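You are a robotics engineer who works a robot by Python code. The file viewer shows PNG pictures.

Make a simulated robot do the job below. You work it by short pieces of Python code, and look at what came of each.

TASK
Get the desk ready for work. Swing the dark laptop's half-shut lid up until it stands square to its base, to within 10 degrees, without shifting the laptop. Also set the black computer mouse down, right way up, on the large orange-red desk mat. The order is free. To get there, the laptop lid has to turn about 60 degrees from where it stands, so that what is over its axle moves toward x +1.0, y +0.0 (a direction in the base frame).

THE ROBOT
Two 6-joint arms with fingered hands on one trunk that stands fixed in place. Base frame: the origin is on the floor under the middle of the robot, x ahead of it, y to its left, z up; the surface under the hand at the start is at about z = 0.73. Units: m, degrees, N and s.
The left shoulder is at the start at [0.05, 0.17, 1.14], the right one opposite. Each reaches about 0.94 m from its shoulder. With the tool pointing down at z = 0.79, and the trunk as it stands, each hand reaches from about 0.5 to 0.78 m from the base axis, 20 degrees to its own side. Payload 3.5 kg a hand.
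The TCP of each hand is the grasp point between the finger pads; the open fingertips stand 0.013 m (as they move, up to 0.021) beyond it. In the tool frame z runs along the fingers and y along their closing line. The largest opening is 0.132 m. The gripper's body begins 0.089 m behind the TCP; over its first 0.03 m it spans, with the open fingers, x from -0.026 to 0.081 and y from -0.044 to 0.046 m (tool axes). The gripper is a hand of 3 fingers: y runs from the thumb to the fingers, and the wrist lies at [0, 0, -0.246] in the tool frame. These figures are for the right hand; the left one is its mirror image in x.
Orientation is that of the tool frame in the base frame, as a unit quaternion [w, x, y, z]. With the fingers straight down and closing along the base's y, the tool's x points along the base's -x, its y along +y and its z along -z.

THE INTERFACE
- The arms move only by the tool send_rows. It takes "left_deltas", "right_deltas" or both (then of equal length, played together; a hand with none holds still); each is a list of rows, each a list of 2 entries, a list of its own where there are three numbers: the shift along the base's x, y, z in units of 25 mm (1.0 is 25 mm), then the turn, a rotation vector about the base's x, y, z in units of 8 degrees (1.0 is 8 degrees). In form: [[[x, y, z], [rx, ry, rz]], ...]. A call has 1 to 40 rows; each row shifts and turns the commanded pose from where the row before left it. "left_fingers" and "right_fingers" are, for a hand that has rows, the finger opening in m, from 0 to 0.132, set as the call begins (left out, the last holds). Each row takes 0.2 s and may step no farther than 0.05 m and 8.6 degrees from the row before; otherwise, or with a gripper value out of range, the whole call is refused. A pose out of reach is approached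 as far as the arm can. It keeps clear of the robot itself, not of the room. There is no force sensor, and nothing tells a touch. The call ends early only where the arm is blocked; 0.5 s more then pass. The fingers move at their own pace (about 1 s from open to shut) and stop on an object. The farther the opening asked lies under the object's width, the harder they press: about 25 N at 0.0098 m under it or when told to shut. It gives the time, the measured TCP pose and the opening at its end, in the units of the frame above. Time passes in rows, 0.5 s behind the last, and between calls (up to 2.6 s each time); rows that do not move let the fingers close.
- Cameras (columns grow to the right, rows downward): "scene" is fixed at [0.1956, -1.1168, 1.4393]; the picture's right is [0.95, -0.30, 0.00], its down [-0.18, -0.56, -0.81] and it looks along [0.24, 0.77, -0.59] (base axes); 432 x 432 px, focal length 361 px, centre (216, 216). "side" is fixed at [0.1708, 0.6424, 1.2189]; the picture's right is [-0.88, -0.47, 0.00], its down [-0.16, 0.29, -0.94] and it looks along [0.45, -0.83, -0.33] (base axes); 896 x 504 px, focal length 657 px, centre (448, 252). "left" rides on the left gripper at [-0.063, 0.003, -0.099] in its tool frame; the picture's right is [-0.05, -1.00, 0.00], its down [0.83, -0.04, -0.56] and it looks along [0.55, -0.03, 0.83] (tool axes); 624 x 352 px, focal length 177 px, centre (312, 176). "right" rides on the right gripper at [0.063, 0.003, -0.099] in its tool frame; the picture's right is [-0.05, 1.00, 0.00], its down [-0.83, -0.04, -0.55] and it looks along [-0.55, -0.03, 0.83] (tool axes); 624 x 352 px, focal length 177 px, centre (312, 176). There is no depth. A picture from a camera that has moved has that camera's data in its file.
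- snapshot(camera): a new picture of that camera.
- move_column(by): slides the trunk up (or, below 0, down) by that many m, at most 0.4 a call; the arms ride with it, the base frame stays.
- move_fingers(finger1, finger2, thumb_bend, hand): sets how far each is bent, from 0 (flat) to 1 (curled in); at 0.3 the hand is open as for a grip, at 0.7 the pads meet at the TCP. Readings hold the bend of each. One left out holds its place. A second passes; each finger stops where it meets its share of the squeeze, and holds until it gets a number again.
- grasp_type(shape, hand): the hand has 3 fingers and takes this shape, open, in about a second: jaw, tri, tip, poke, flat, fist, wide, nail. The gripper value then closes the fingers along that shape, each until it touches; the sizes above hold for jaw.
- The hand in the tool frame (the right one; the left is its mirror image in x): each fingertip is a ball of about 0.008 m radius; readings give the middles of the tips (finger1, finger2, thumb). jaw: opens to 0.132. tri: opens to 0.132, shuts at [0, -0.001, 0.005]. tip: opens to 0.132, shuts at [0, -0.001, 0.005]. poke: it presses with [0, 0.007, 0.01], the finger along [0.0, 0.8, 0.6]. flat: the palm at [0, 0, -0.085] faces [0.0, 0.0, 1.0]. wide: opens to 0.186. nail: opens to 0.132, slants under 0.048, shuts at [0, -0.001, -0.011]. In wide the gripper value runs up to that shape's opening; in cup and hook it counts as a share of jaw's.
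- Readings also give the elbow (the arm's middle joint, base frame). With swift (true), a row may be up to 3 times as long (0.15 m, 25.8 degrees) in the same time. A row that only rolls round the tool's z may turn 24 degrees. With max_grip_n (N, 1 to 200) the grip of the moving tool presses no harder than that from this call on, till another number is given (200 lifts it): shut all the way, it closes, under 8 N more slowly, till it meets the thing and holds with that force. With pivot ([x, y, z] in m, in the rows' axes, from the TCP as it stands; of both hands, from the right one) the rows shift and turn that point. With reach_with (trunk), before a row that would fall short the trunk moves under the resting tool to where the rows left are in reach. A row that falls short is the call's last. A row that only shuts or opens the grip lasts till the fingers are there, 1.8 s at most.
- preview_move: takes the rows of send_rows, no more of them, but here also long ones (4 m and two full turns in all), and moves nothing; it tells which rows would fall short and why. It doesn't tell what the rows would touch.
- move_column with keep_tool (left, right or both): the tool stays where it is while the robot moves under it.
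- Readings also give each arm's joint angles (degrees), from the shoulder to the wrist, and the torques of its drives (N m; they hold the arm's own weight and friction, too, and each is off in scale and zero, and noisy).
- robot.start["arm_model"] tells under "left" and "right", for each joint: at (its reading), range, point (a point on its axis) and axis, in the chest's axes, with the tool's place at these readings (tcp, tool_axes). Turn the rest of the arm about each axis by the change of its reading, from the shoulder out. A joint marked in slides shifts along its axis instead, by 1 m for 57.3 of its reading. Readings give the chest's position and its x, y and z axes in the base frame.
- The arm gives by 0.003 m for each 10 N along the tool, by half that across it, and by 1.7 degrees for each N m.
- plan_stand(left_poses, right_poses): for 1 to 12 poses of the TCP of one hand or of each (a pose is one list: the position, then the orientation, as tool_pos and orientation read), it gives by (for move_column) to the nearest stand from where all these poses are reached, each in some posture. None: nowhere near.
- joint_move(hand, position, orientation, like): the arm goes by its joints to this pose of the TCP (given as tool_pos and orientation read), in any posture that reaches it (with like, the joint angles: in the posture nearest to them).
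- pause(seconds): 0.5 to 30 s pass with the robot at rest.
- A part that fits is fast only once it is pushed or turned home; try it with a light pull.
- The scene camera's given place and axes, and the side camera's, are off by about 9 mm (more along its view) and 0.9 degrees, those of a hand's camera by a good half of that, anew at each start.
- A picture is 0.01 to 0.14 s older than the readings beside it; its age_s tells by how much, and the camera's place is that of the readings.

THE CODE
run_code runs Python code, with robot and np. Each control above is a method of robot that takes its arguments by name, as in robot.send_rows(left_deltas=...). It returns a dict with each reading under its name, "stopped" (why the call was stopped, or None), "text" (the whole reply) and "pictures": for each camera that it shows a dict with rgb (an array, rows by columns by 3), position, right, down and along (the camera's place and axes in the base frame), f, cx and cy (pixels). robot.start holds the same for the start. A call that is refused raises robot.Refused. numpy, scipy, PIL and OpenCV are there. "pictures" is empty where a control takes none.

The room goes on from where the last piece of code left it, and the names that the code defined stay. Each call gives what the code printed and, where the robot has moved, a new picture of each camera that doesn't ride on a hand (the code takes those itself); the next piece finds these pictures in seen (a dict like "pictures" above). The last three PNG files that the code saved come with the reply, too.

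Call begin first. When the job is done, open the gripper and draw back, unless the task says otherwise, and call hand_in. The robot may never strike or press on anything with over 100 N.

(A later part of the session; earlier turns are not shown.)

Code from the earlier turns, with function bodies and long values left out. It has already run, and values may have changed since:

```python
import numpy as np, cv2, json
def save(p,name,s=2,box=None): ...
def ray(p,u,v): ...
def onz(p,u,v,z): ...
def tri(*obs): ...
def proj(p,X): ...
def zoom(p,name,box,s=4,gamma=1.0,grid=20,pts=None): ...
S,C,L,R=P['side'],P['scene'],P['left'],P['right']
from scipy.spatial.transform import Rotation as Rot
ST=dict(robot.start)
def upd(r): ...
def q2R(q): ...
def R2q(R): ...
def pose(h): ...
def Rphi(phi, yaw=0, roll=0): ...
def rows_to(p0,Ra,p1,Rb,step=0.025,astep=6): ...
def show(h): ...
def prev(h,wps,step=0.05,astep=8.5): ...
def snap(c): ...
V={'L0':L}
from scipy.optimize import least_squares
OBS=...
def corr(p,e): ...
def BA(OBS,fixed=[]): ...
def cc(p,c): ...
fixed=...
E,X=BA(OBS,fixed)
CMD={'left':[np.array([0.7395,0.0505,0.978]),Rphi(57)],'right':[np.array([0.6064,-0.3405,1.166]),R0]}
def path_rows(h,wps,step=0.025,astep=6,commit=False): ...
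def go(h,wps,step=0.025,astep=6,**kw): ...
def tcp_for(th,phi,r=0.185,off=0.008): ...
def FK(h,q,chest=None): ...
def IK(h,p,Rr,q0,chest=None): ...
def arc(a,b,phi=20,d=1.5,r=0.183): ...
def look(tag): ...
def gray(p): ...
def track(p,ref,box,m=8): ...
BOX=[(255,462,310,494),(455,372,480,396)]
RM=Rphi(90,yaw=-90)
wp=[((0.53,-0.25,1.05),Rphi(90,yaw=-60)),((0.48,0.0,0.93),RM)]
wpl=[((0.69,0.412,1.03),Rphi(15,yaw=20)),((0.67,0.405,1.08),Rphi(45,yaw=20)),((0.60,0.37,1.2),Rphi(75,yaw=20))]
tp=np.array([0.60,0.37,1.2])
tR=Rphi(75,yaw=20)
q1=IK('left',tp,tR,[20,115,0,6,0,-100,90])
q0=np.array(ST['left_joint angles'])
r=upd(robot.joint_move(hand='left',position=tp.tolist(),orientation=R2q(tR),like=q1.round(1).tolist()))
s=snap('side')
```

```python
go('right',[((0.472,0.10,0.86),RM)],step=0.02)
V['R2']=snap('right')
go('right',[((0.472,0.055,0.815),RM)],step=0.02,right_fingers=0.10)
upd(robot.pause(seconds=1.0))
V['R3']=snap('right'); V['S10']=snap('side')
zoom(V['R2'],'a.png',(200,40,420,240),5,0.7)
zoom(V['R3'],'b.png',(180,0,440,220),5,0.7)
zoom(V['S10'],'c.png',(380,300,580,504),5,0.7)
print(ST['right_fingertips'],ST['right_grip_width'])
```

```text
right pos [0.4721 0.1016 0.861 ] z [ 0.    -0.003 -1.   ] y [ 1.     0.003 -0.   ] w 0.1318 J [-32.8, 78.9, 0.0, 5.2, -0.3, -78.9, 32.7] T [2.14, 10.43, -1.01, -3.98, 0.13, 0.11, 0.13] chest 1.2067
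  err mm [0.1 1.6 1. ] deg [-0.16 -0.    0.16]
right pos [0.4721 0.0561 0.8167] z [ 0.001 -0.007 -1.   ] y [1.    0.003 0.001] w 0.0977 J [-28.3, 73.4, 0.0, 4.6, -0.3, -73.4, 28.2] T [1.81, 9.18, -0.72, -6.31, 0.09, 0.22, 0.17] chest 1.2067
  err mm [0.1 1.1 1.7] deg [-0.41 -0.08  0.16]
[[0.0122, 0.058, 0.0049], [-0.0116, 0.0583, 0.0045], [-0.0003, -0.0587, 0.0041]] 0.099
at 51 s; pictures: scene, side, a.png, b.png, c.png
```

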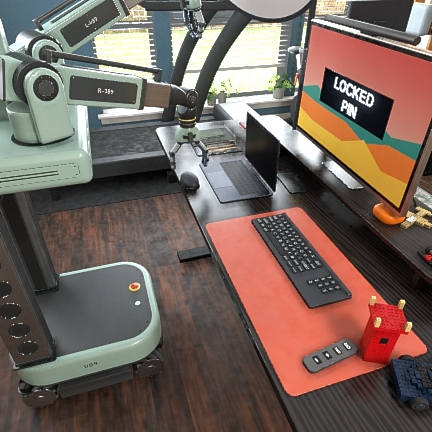

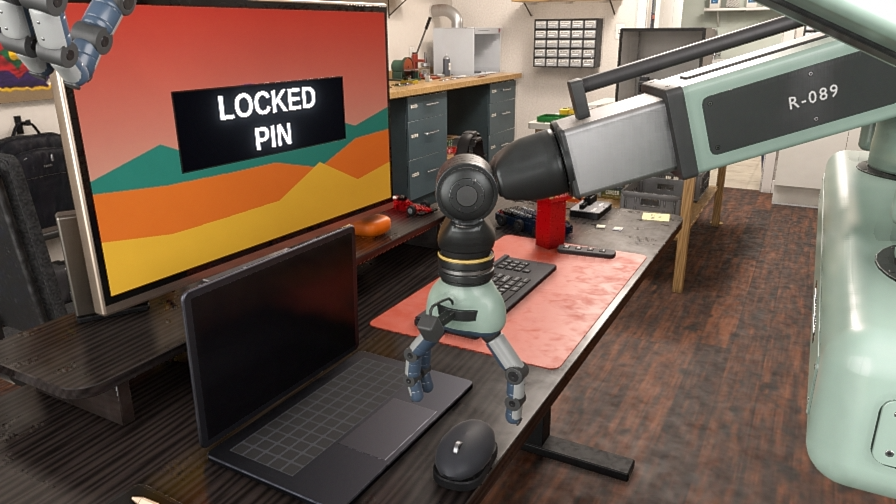

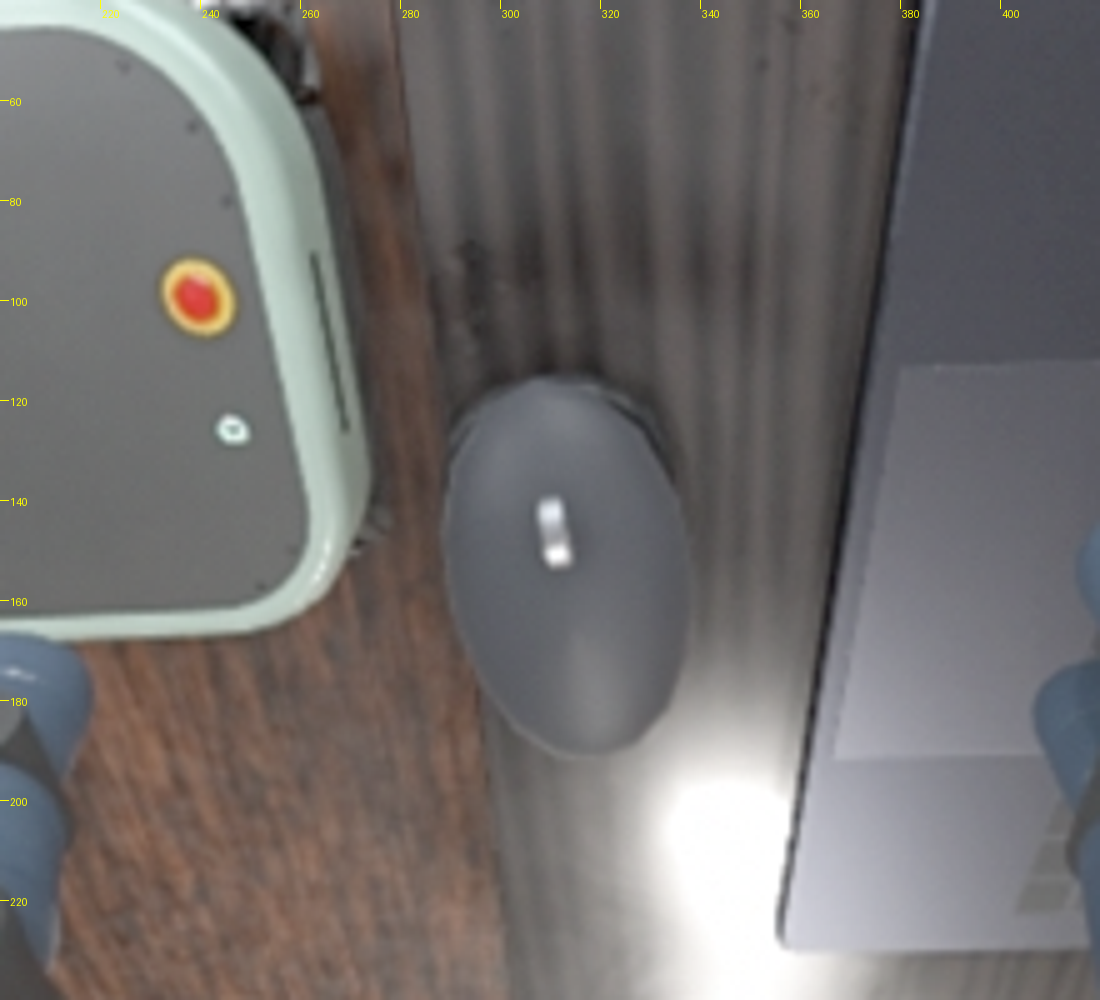

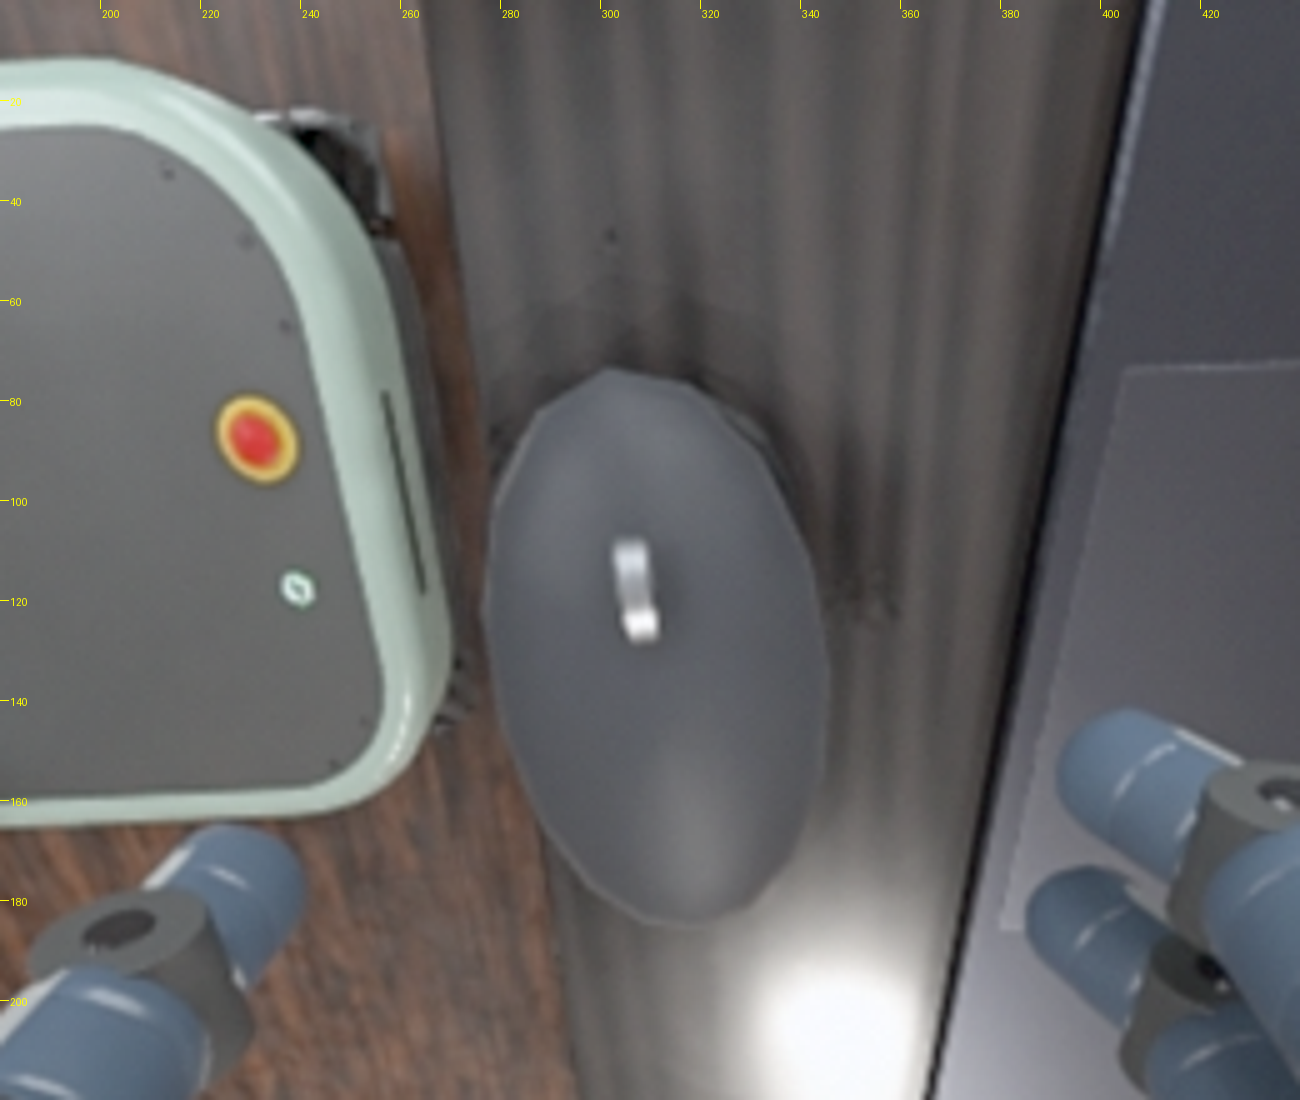

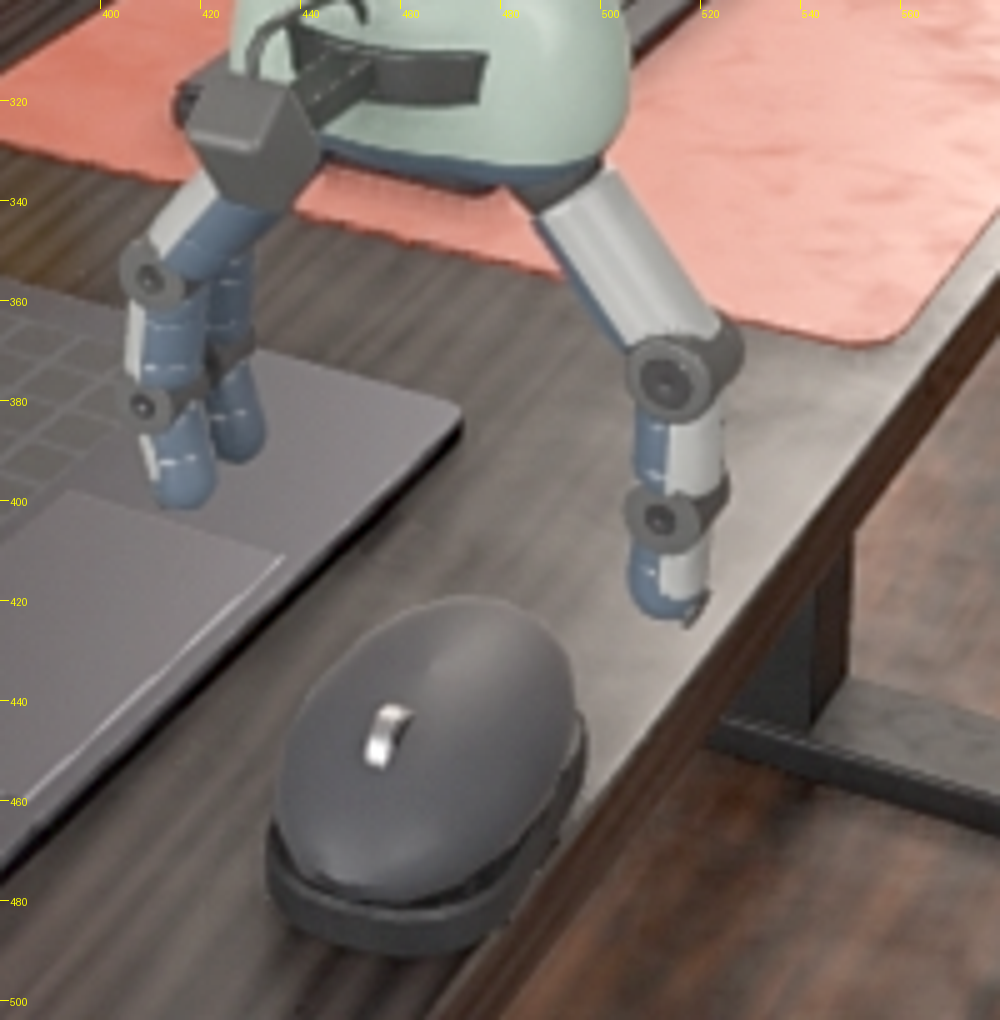

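```python
OBS['wheel'].update(R1=(298.7,41),R2=(310.7,146.3),R3=(307,118))
OBS['bFR'].update(R1=(349,165),R2=(355.5,230),L6=(457,242),L7=(440,277))
OBS['bFL'].update(L5=(134,256),L6=(127,227),L7=(141,265))
OBS['mFL'].update(R1=(305,203))
OBS['pad']=dict(R2=(367,191.5),R3=(380.5,185.7),R1=(357,114),S=(436.5,411),L7=(350.5,266.5))
pp,Rr=V['R3']['tool']; t3=[pp+Rr.apply(t) for t in ST['right_fingertips']]
fixed2=fixed+[('S10',t3[0],(416.5,395.5),1.5),('S10',t3[1],(427,386.5),1.5),('S10',t3[2],(512,417),1.5),
   ('R3',t3[0],(405.5,156),2),('R3',t3[1],(397,185),2),('R3',t3[2],(227.5,178),2)]
E,X=BA(OBS,fixed2)
sil={'R3':[(302,73.5),(318,76.5),(333,92),(342,112),(346,135),(344,155),(338,172),(329,182),(317,185.5),(307,183.5),(297,177),(288,164),(280,143),(276.5,121),(279,100),(287.5,82.5)],
'R2':[(310,115.5),(329,126),(336,141),(338.5,158),(335.5,176),(327,188),(317,191.5),(304,187),(294,172),(288.7,150),(290,133),(298,120)],
'S10':[(475,419),(488,424),(495,440),(494,455),(478,474),(458,480),(441,475),(435,462),(438,443),(448,430),(462,421)],
'L2':[(276,244),(283,235),(303,228),(320,232),(329,243),(322,254),(303,260),(284,255)]}
def ef(x):
    c=x[:3];a=x[3:6];Rz=Rot.from_euler('z',x[6]).as_matrix();r=[]
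    for k,pts in sil.items():
        p=cc(V[k],k[0])
        for u,v in pts:
            o,d=ray(p,u,v);o2=Rz.T@(o-c)/a;d2=Rz.T@d/a;d2/=np.linalg.norm(d2)
            r.append((np.linalg.norm(o2-(o2@d2)*d2)-1)*0.03)
    return np.array(r)
s=least_squares(ef,[0.472,0.055,0.748,0.031,0.053,0.02,0.0]);print(s.x.round(4),np.degrees(s.x[6]),np.abs(s.fun).max())
MS=s.x
```

```text
rms 0.762912291126261
L [  2.4  -2.3 -10.3] [-0.41 -0.05 -0.09]
R [-2.4 -4.4  2.3] [-0.03  0.4  -0.14]
S [ 3.1 -2.8 -3. ] [ 0.42 -0.76  0.27]
C [ 1.9 -4.  -3.4] [ 0.4   0.59 -0.09]
hL [0.7546 0.1963 0.7451]
hR [ 0.7496 -0.1118  0.746 ]
TL [0.578  0.1983 0.844 ]
TR [ 0.574  -0.1081  0.8441]
wheel [0.4685 0.0813 0.769 ]
mBL [ 0.8058 -0.2068  0.7308]
mFL [ 0.4546 -0.2071  0.7302]
bFL [0.5488 0.2001 0.7349]
bFR [ 0.5451 -0.1101  0.7347]
pad [ 0.5521 -0.0133  0.7389]
[0.4722 0.0546 0.748  0.0325 0.0551 0.0221 0.1069] 6.1227686498346845 0.003975838820026377
at 51 s; pictures: none, as the robot has not moved
```

```python
RG=Rphi(90,yaw=-84)
go('right',[((0.472,0.0545,0.79),RG)],step=0.008,right_fingers=0.088)
upd(robot.pause(seconds=0.8))
go('right',[((0.472,0.0545,0.7465),RG)],step=0.007)
V['R4']=snap('right'); V['S11']=snap('side')
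zoom(V['R4'],'b.png',(140,0,480,300),4,0.7)
zoom(V['S11'],'c.png',(380,340,560,504),6,0.7)
print(ST['right_fingertips'],ST['right_grip_width'])
```

```text
right pos [0.473  0.0578 0.791 ] z [ 0.003 -0.003 -1.   ] y [0.995 0.102 0.003] w 0.0873 J [-28.2, 70.7, 0.0, 5.0, -0.2, -70.5, 22.4] T [1.61, 9.65, -0.82, -7.4, 0.07, 0.03, 0.14] chest 1.2067
  err mm [1.  3.3 1. ] deg [-0.15 -0.17 -0.16]
right pos [0.474  0.056  0.7478] z [ 0.003 -0.003 -1.   ] y [0.995 0.102 0.003] w 0.0875 J [-28.2, 66.2, 0.0, 6.0, -0.2, -66.0, 22.4] T [2.29, 9.42, -1.01, -8.44, 0.19, 0.25, 0.15] chest 1.2067
  err mm [2.  1.5 1.3] deg [-0.15 -0.17 -0.16]
[[0.0117, 0.0519, 0.0064], [-0.0119, 0.0521, 0.0058], [-0.0001, -0.0532, 0.0041]] 0.0875
at 55 s; pictures: scene, side, b.png, c.png
```

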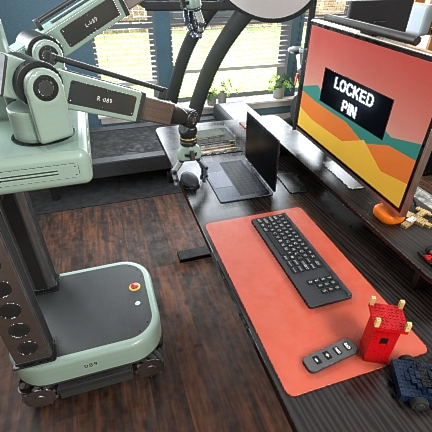

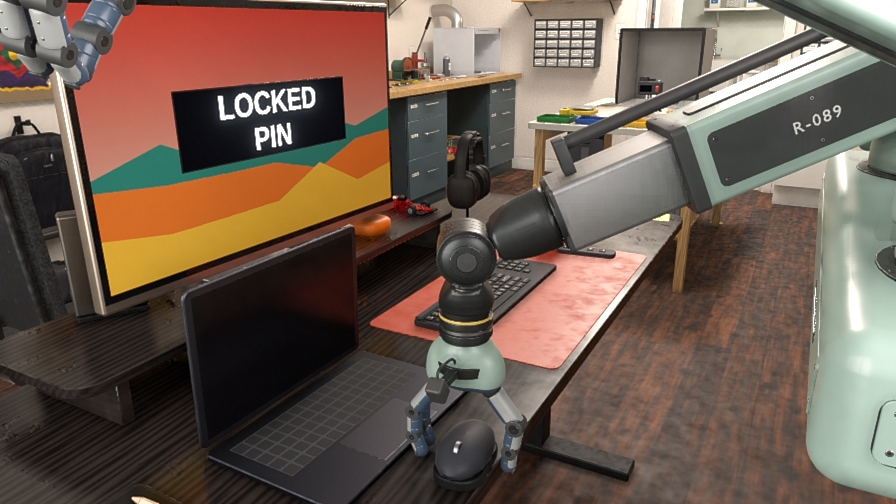

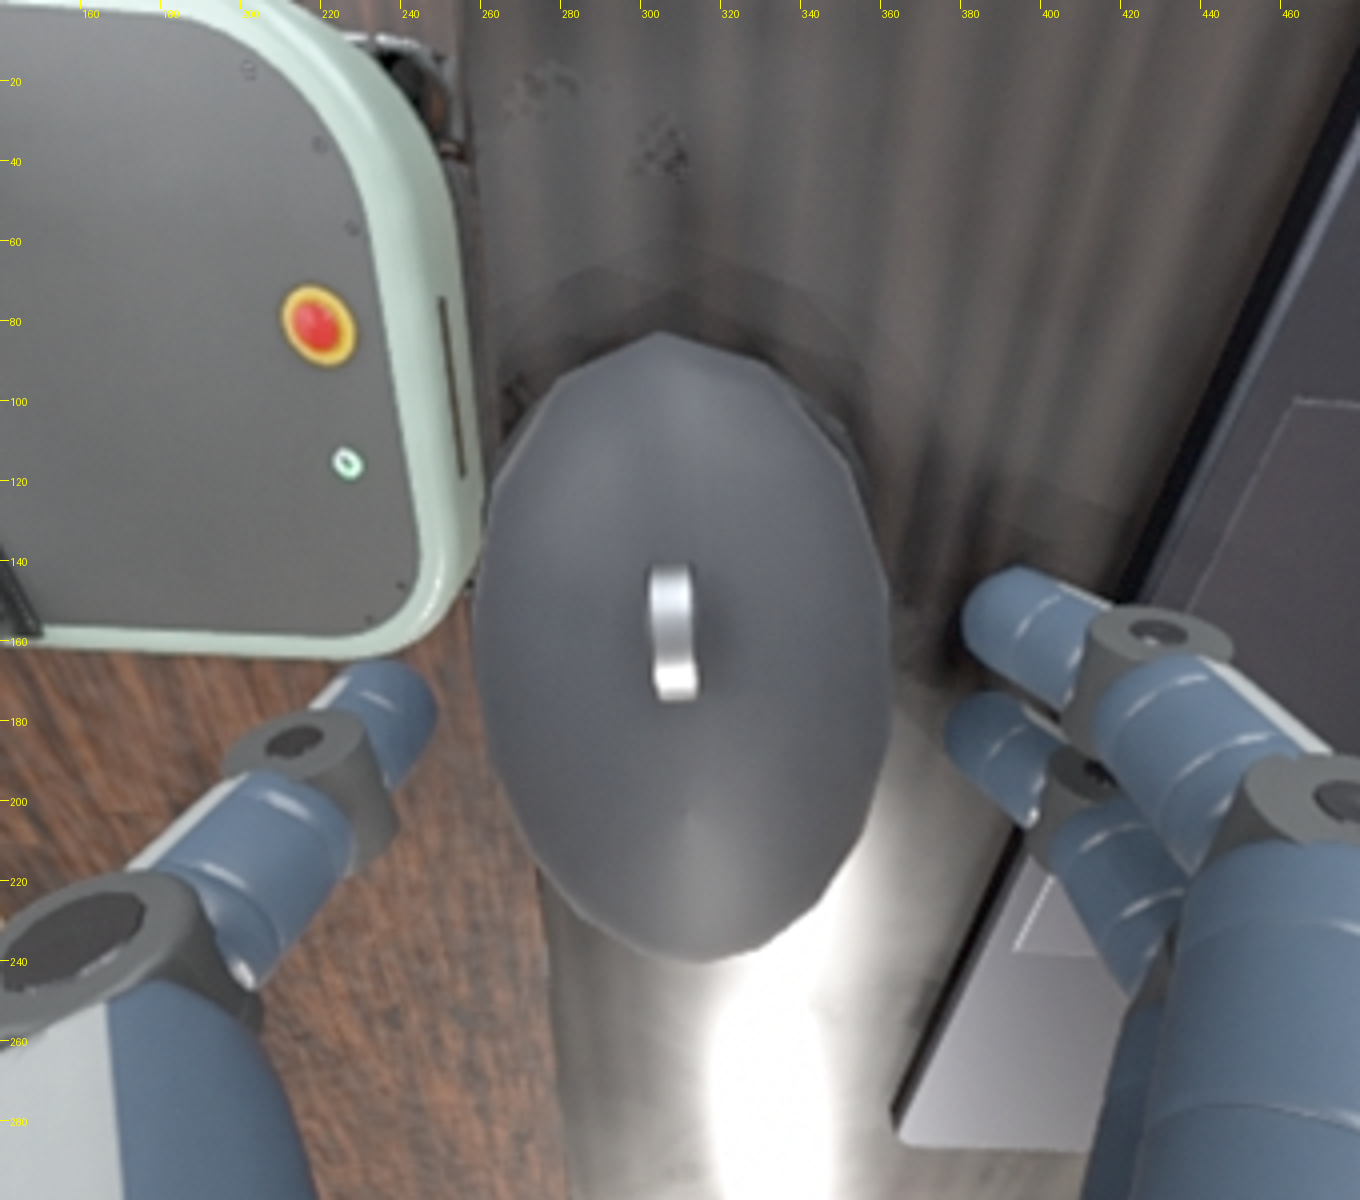

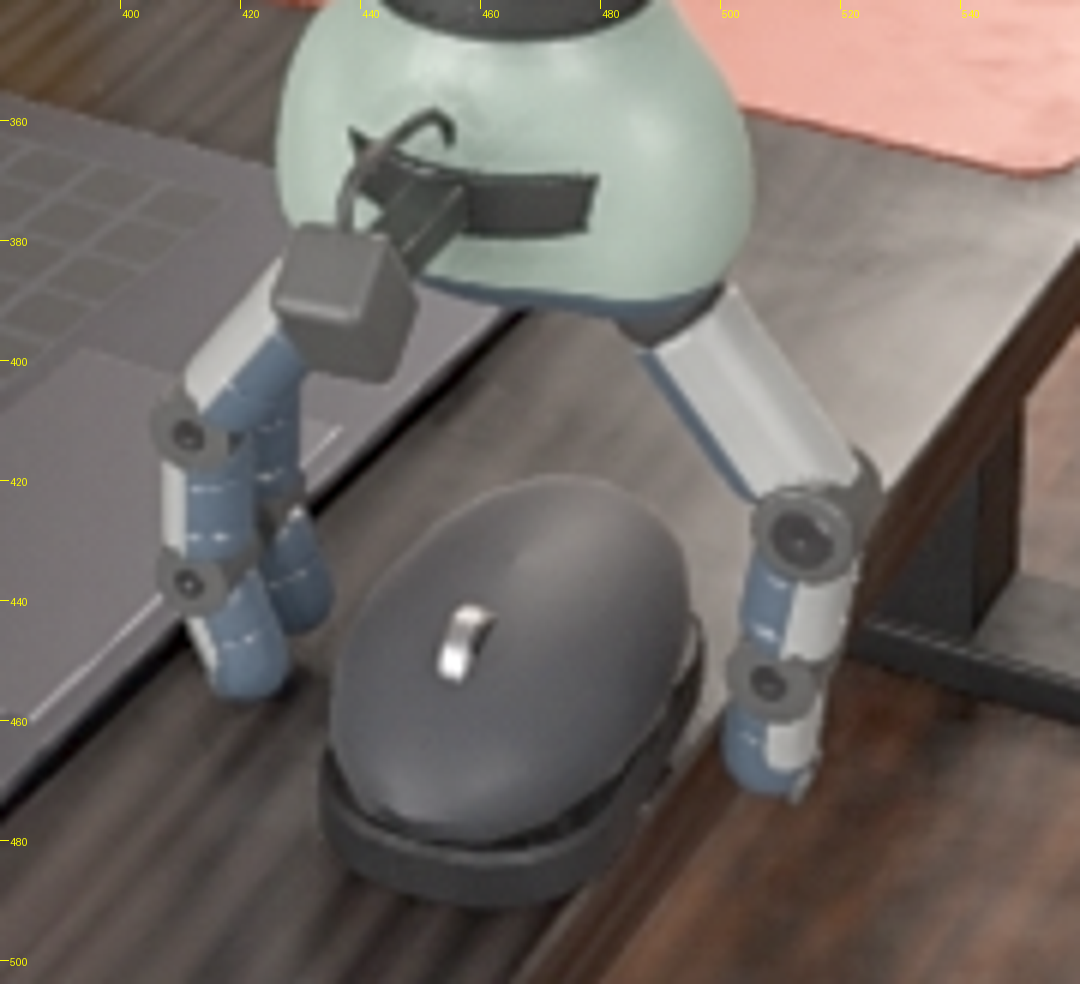

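```python
go('right',[((0.4705,0.0545,0.745),RG)],step=0.007)
Z=[[0,0,0],[0,0,0]]
r=upd(robot.send_rows(right_deltas=[Z]*8,right_fingers=0.04,max_grip_n=12)); show('right')
print(ST['right_fingertips'],ST['right_bend'])
upd(robot.pause(seconds=0.8)); print(ST['right_grip_width'])
V['R5']=snap('right'); V['S12']=snap('side')
zoom(V['R5'],'b.png',(140,0,480,300),3,0.7)
zoom(V['S12'],'c.png',(380,340,560,504),5,0.7)
```

```text
right pos [0.4713 0.0552 0.7469] z [ 0.003 -0.003 -1.   ] y [0.995 0.102 0.003] w 0.0875 J [-28.2, 65.9, 0.0, 5.9, -0.2, -65.8, 22.4] T [1.87, 9.53, -0.66, -8.67, 0.1, 0.32, 0.14] chest 1.2067
  err mm [0.8 0.7 1.9] deg [-0.15 -0.17 -0.16]
right pos [0.4714 0.0552 0.7465] z [ 0.003 -0.003 -1.   ] y [0.995 0.102 0.003] w 0.0548 J [-28.2, 65.9, 0.0, 5.9, -0.2, -65.8, 22.4] T [1.54, 10.34, -1.29, -9.32, 0.18, 0.14, 0.14] chest 1.2067
[[0.0122, 0.0336, 0.0047], [-0.0115, 0.0339, 0.0046], [-0.0002, -0.0378, 0.0044]] [0.54, 0.54, 0.52]
0.0548
at 59 s; pictures: scene, side, b.png, c.png
```

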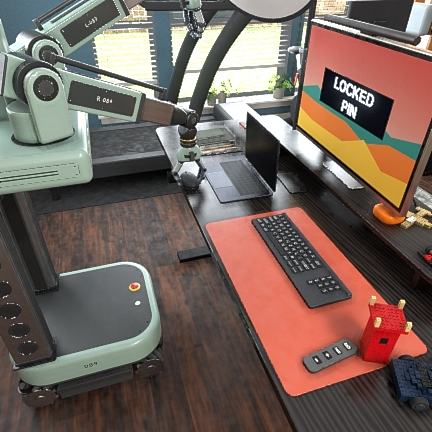

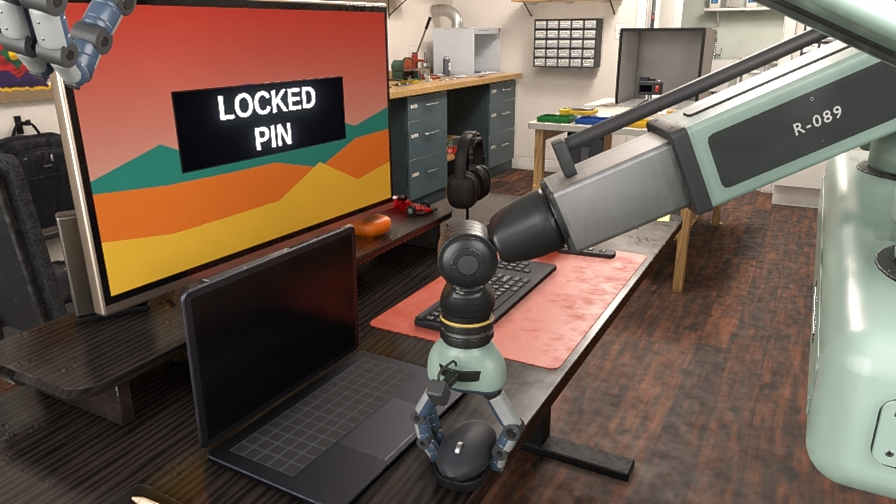

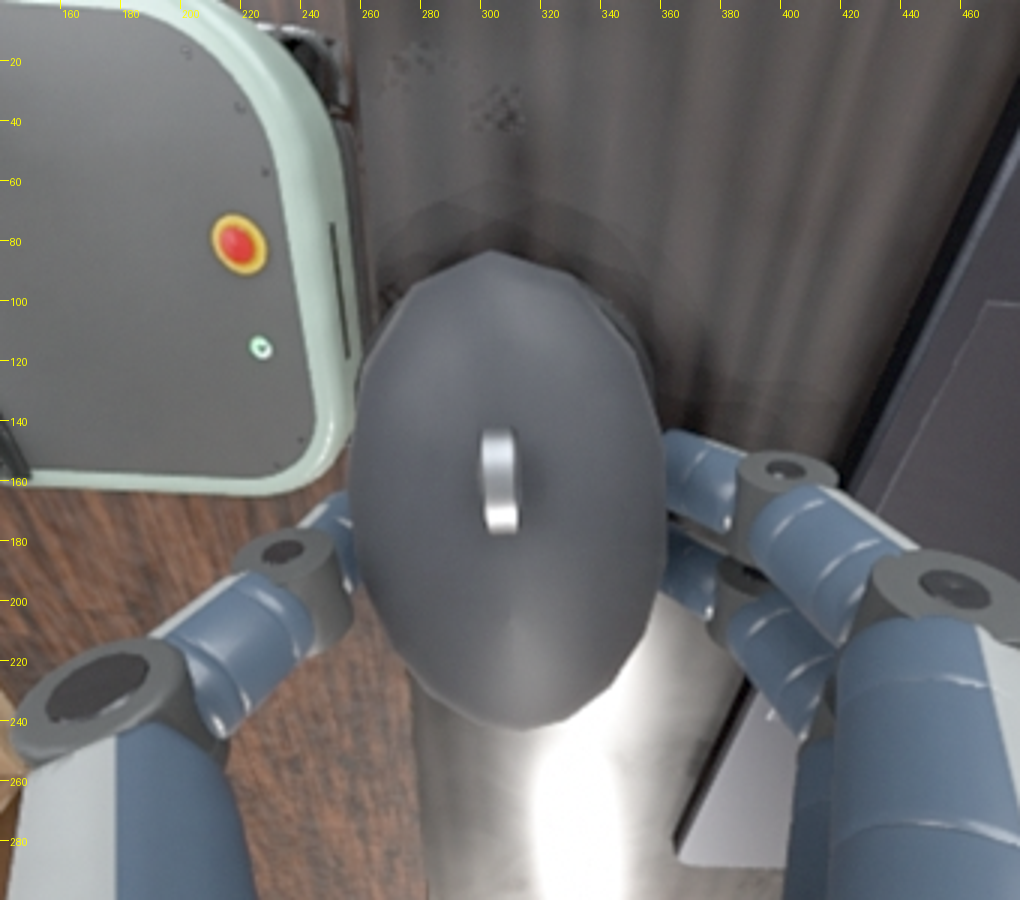

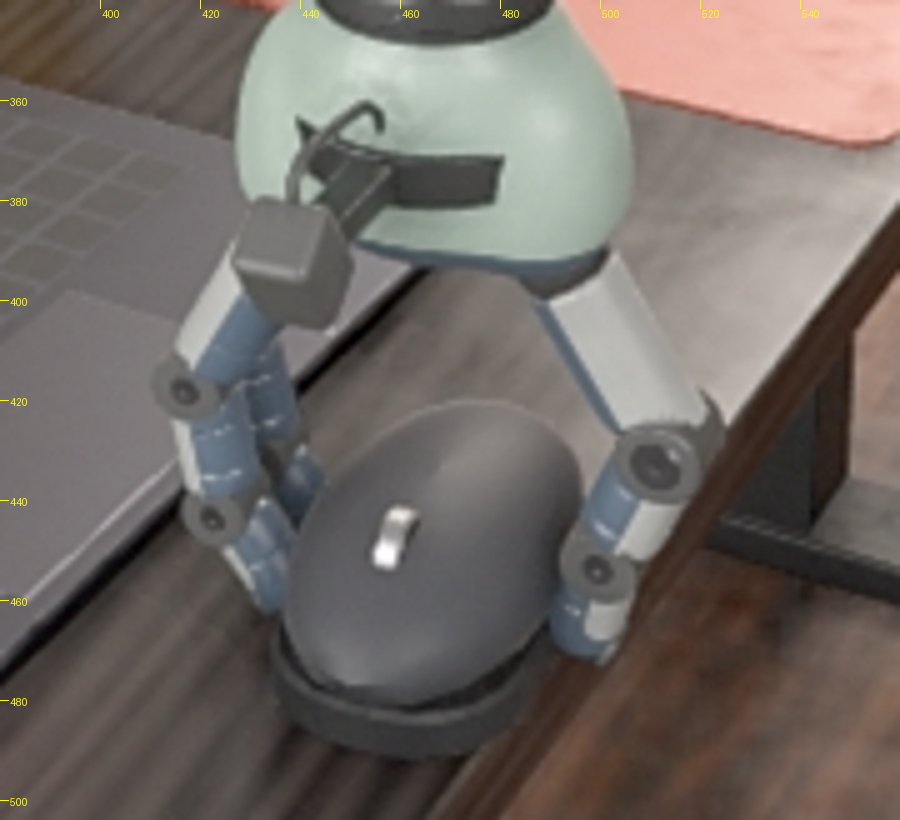

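```python
go('right',[((0.4705,0.0545,0.757),RG),((0.49,0.0545,0.785),RG)],step=0.006)
V['R6']=snap('right'); V['S13']=snap('side')
print(track(V['R6'],V['R5'],(292,135,322,185),m=15))
zoom(V['R6'],'b.png',(140,0,480,300),3,0.7)
zoom(V['S13'],'c.png',(370,320,560,504),5,0.7)
for u,v in[(350,84),(209,92)]: print(onz(cc(R,'R'),u,v,0.74))
print(onz(cc(R,'R'),109,24,0.73))
```

```text
right pos [0.4904 0.0564 0.7873] z [ 0.002 -0.004 -1.   ] y [0.995 0.102 0.001] w 0.0548 J [-27.2, 70.8, 0.0, 6.0, -0.2, -70.7, 21.3] T [1.89, 11.15, -0.89, -6.94, 0.18, 0.09, 0.14] chest 1.2067
  err mm [0.4 1.9 2.3] deg [-0.24 -0.09 -0.16]
(0.0, -0.25, 1.0)
[ 0.60541076 -0.2414553   0.74      ]
[ 0.60648919 -0.619026    0.74      ]
[ 0.45686744 -0.79998411  0.73      ]
at 62 s; pictures: scene, side, b.png, c.png
```

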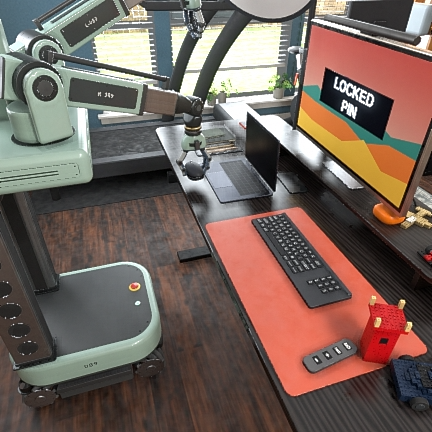

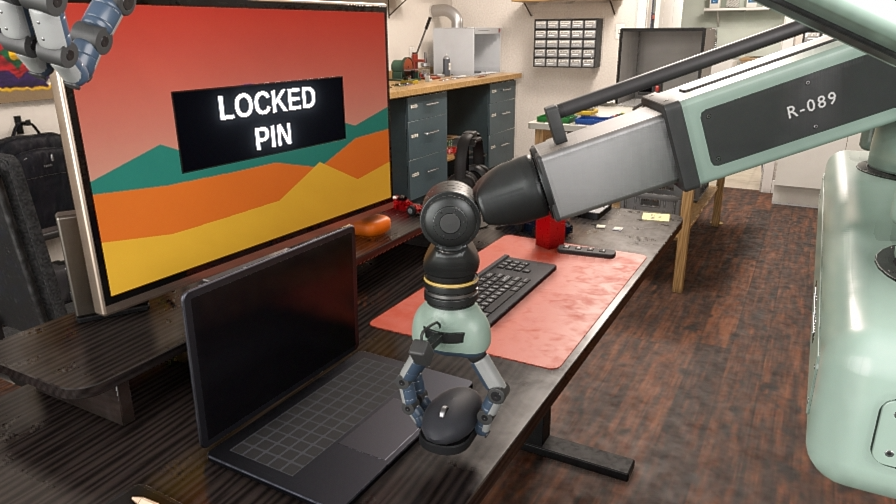

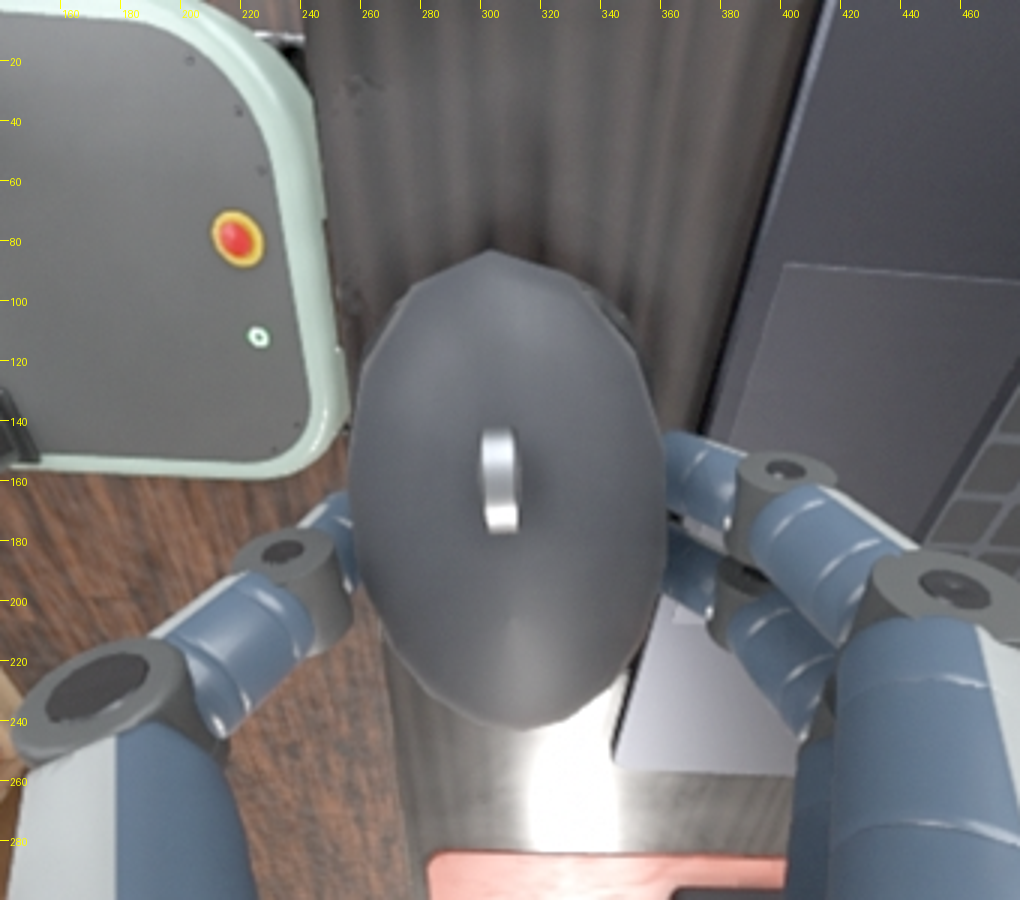

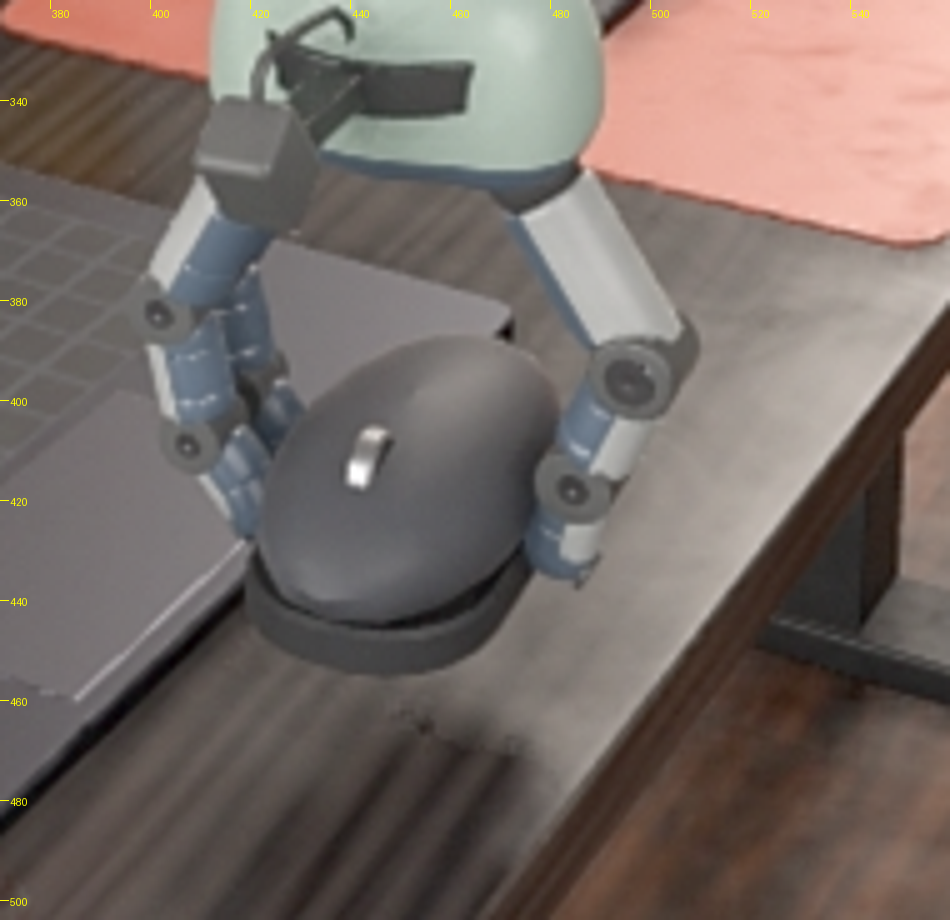

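```python
go('right',[((0.50,0.0,0.80),RG),((0.528,-0.42,0.80),RM)],step=0.018)
go('right',[((0.528,-0.42,0.758),RM)],step=0.007)
V['R7']=snap('right'); V['S14']=snap('side')
print(track(V['R7'],V['R5'],(292,135,322,185),m=15))
zoom(V['R7'],'b.png',(0,0,624,352),2,0.8,grid=40)
zoom(V['S14'],'c.png',(480,200,660,340),6,0.8)
```

```text
right pos [ 0.5296 -0.4198  0.8018] z [-0.001 -0.001 -1.   ] y [ 1.    -0.    -0.001] w 0.0548 J [27.3, 73.7, 0.0, 8.2, -0.2, -73.7, -27.3] T [1.95, 11.58, -1.67, -6.02, 0.2, 0.1, 0.09] chest 1.2067
  err mm [1.6 0.2 1.8] deg [-0.08  0.08 -0.  ]
right pos [ 0.5297 -0.4179  0.7595] z [-0.001 -0.001 -1.   ] y [ 1.    -0.    -0.001] w 0.0548 J [27.3, 69.7, 0.0, 8.9, -0.2, -69.7, -27.3] T [1.82, 11.38, -1.24, -7.41, 0.13, 0.21, 0.16] chest 1.2059
  err mm [1.7 2.1 1.5] deg [-0.08  0.08 -0.  ]
(0.0, -0.75, 0.98)
at 70 s; pictures: scene, side, b.png, c.png
```

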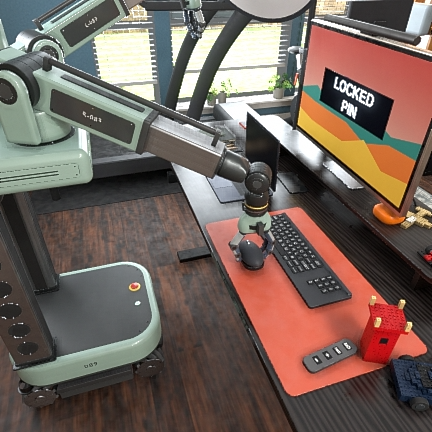

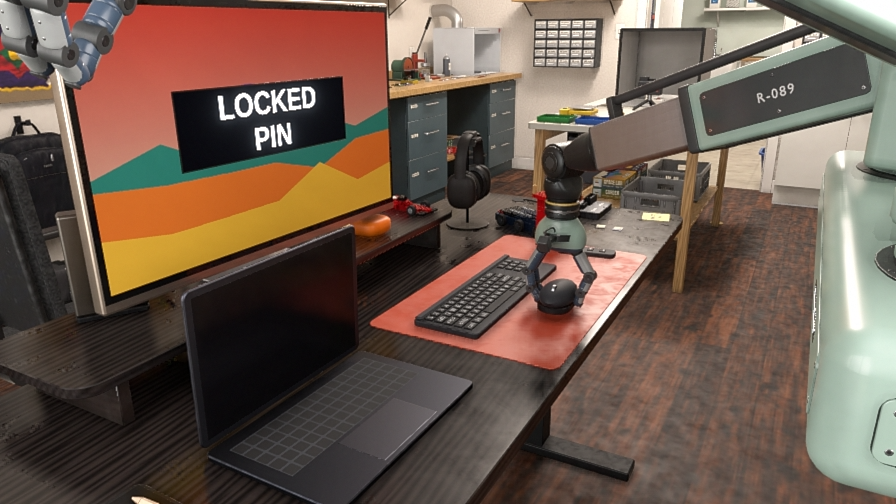

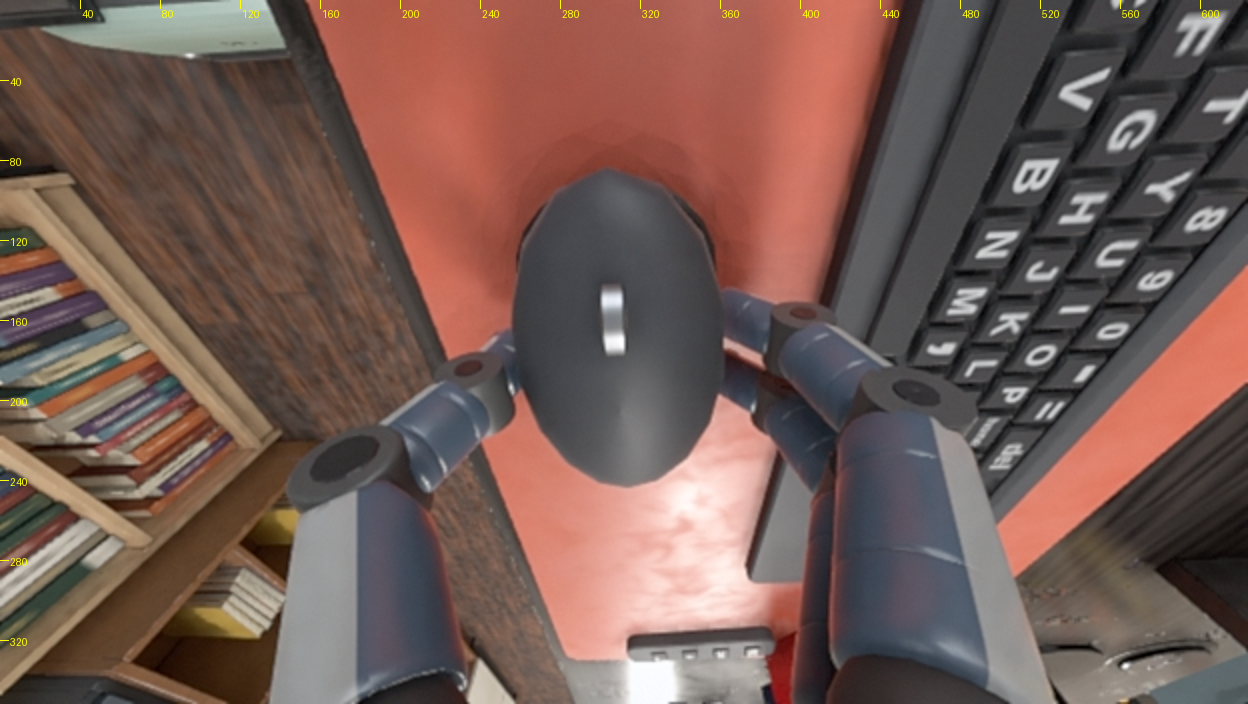

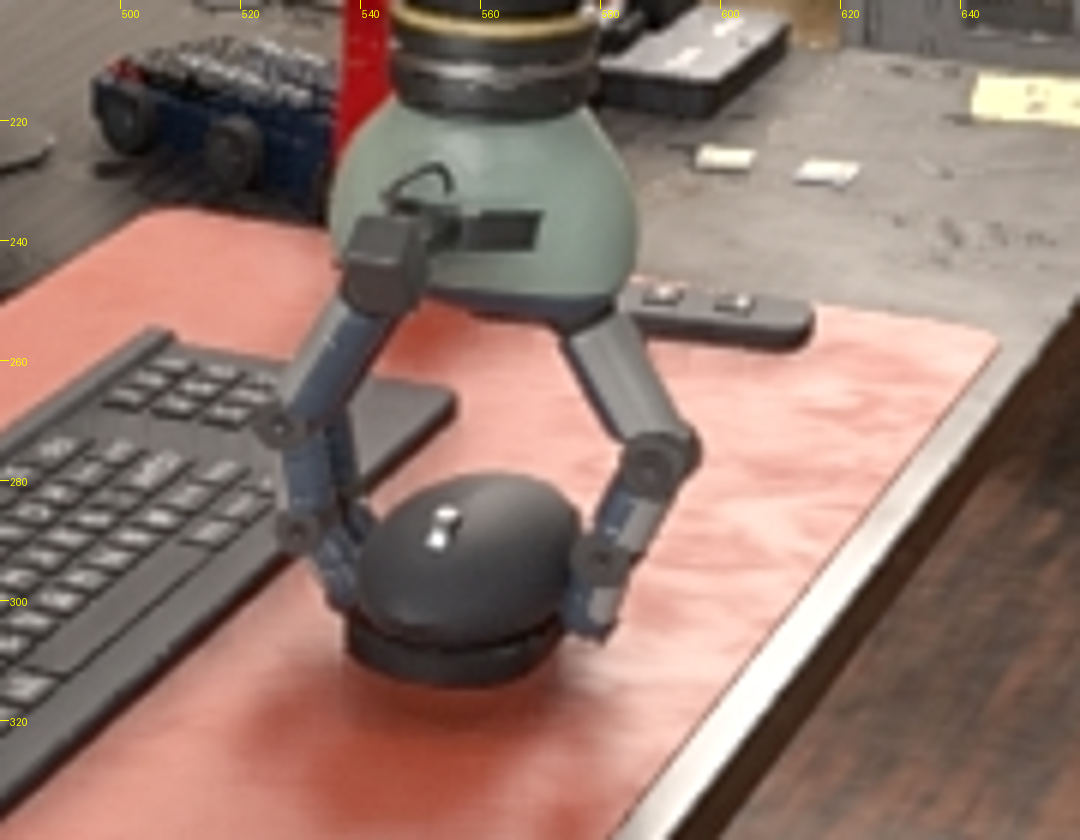

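```python
prevs=V['S14']
for z in [0.752,0.749,0.747,0.7455]:
    go('right',[((0.528,-0.42,z),RM)],step=0.003)
    a=snap('right');s=snap('side')
    print(z,'in hand',track(a,V['R7'],(292,135,322,185),m=15),'side',track(s,V['S14'],(546,280,566,312),m=12))
    if ST['right_joint torques'][1]<7.5: break
zoom(s,'c.png',(480,200,660,340),6,0.8)
```

```text
right pos [ 0.5302 -0.4187  0.7541] z [-0.001 -0.001 -1.   ] y [ 1.    -0.    -0.001] w 0.0548 J [27.3, 69.1, 0.0, 9.1, -0.2, -69.1, -27.3] T [2.02, 11.34, -1.38, -7.99, 0.11, 0.19, 0.14] chest 1.2059
  err mm [2.2 1.3 2.1] deg [-0.08  0.08 -0.  ]
0.752 in hand (0.0, 0.0, 1.0) side (0.0, 3.5, 0.99)
right pos [ 0.5295 -0.4187  0.7504] z [-0.001 -0.001 -1.   ] y [ 1.    -0.    -0.001] w 0.0548 J [27.3, 68.9, 0.0, 9.1, -0.2, -68.9, -27.3] T [2.56, 11.41, -1.21, -8.06, 0.18, 0.19, 0.19] chest 1.2059
  err mm [1.5 1.3 1.4] deg [-0.08  0.08 -0.  ]
0.749 in hand (0.0, 0.0, 1.0) side (-0.25, 4.75, 0.99)
right pos [ 0.5294 -0.4182  0.7493] z [-0.001 -0.001 -1.   ] y [ 1.    -0.    -0.001] w 0.0548 J [27.3, 68.7, 0.0, 9.2, -0.2, -68.7, -27.3] T [2.46, 11.45, -0.52, -8.18, 0.18, 0.19, 0.18] chest 1.2059
  err mm [1.4 1.8 2.3] deg [-0.08  0.08 -0.  ]
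0.747 in hand (0.0, 0.0, 1.0) side (-0.5, 5.75, 0.99)
right pos [ 0.5307 -0.4172  0.7477] z [-0.001 -0.001 -1.   ] y [ 1.    -0.    -0.001] w 0.0548 J [27.2, 68.6, 0.0, 9.2, -0.2, -68.6, -27.2] T [1.66, 10.69, -0.85, -7.26, 0.22, 0.23, 0.21] chest 1.206
  err mm [2.7 2.8 2.2] deg [-0.08  0.08 -0.  ]
0.7455 in hand (0.0, 0.0, 1.0) side (-0.5, 6.25, 0.98)
at 73 s; pictures: scene, side, c.png
```

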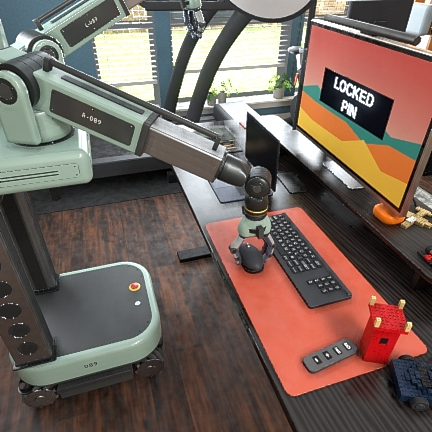

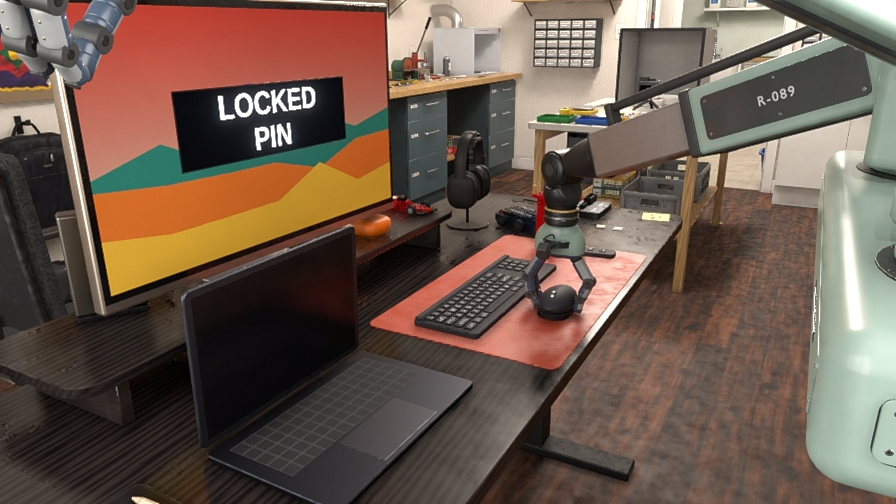

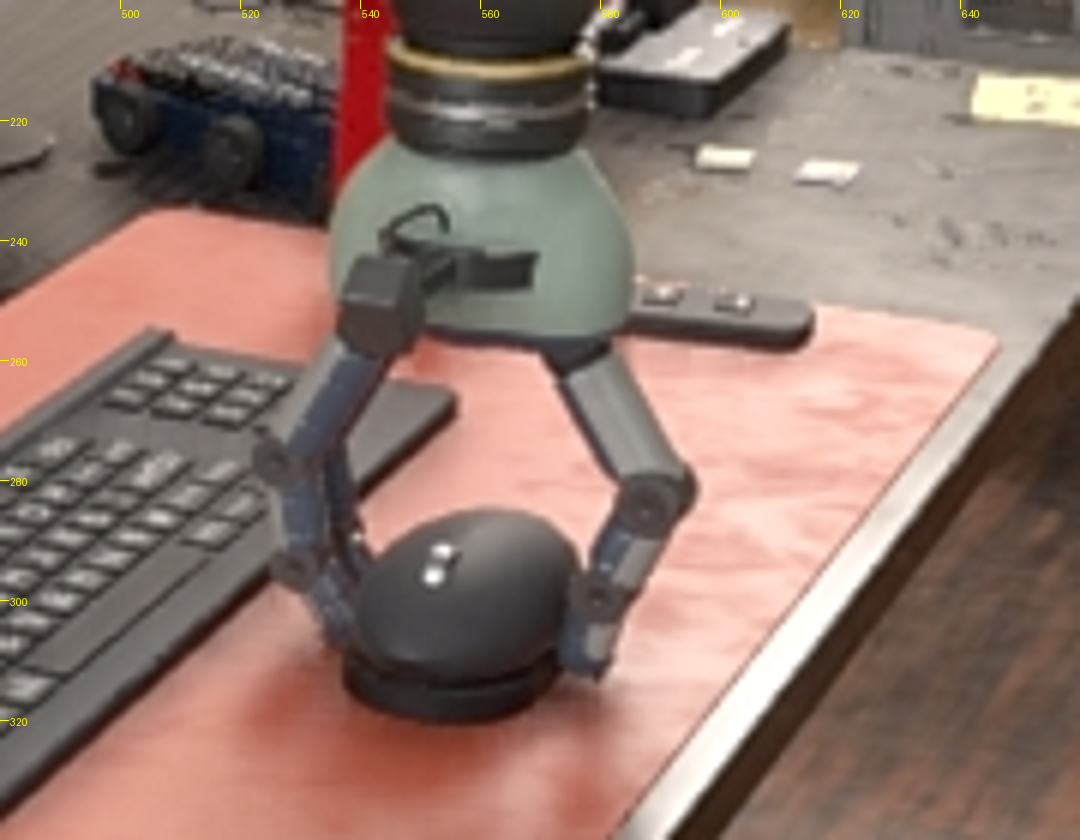

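```python
go('right',[((0.528,-0.42,0.7443),RM)],step=0.003)
a0=snap('right')
r=upd(robot.send_rows(right_deltas=[Z]*6,right_fingers=0.085)); show('right')
upd(robot.pause(seconds=0.8)); print(ST['right_grip_width'],ST['right_fingertips'])
a=snap('right');print('mouse shift in hand view',track(a,a0,(292,135,322,185),m=15))
zoom(a,'b.png',(0,0,624,352),2,0.8,grid=40)
```

```text
right pos [ 0.5309 -0.417   0.7474] z [-0.001 -0.001 -1.   ] y [ 1.    -0.    -0.001] w 0.0544 J [27.2, 68.6, 0.0, 9.2, -0.1, -68.5, -27.2] T [1.72, 9.7, -1.24, -6.46, 0.17, 0.22, 0.17] chest 1.206
  err mm [2.9 3.  3.1] deg [-0.08  0.08 -0.  ]
right pos [ 0.5317 -0.4177  0.7459] z [-0.001 -0.001 -1.   ] y [ 1.    -0.    -0.001] w 0.0852 J [27.2, 68.5, 0.0, 9.2, -0.1, -68.4, -27.2] T [2.24, 10.44, -1.14, -7.48, 0.13, 0.1, 0.27] chest 1.2059
0.0852 [[0.0123, 0.05, 0.0053], [-0.0121, 0.0503, 0.0055], [-0.0007, -0.0518, 0.0044]]
mouse shift in hand view (-0.5, 1.75, 0.99)
at 76 s; pictures: scene, side, b.png
```

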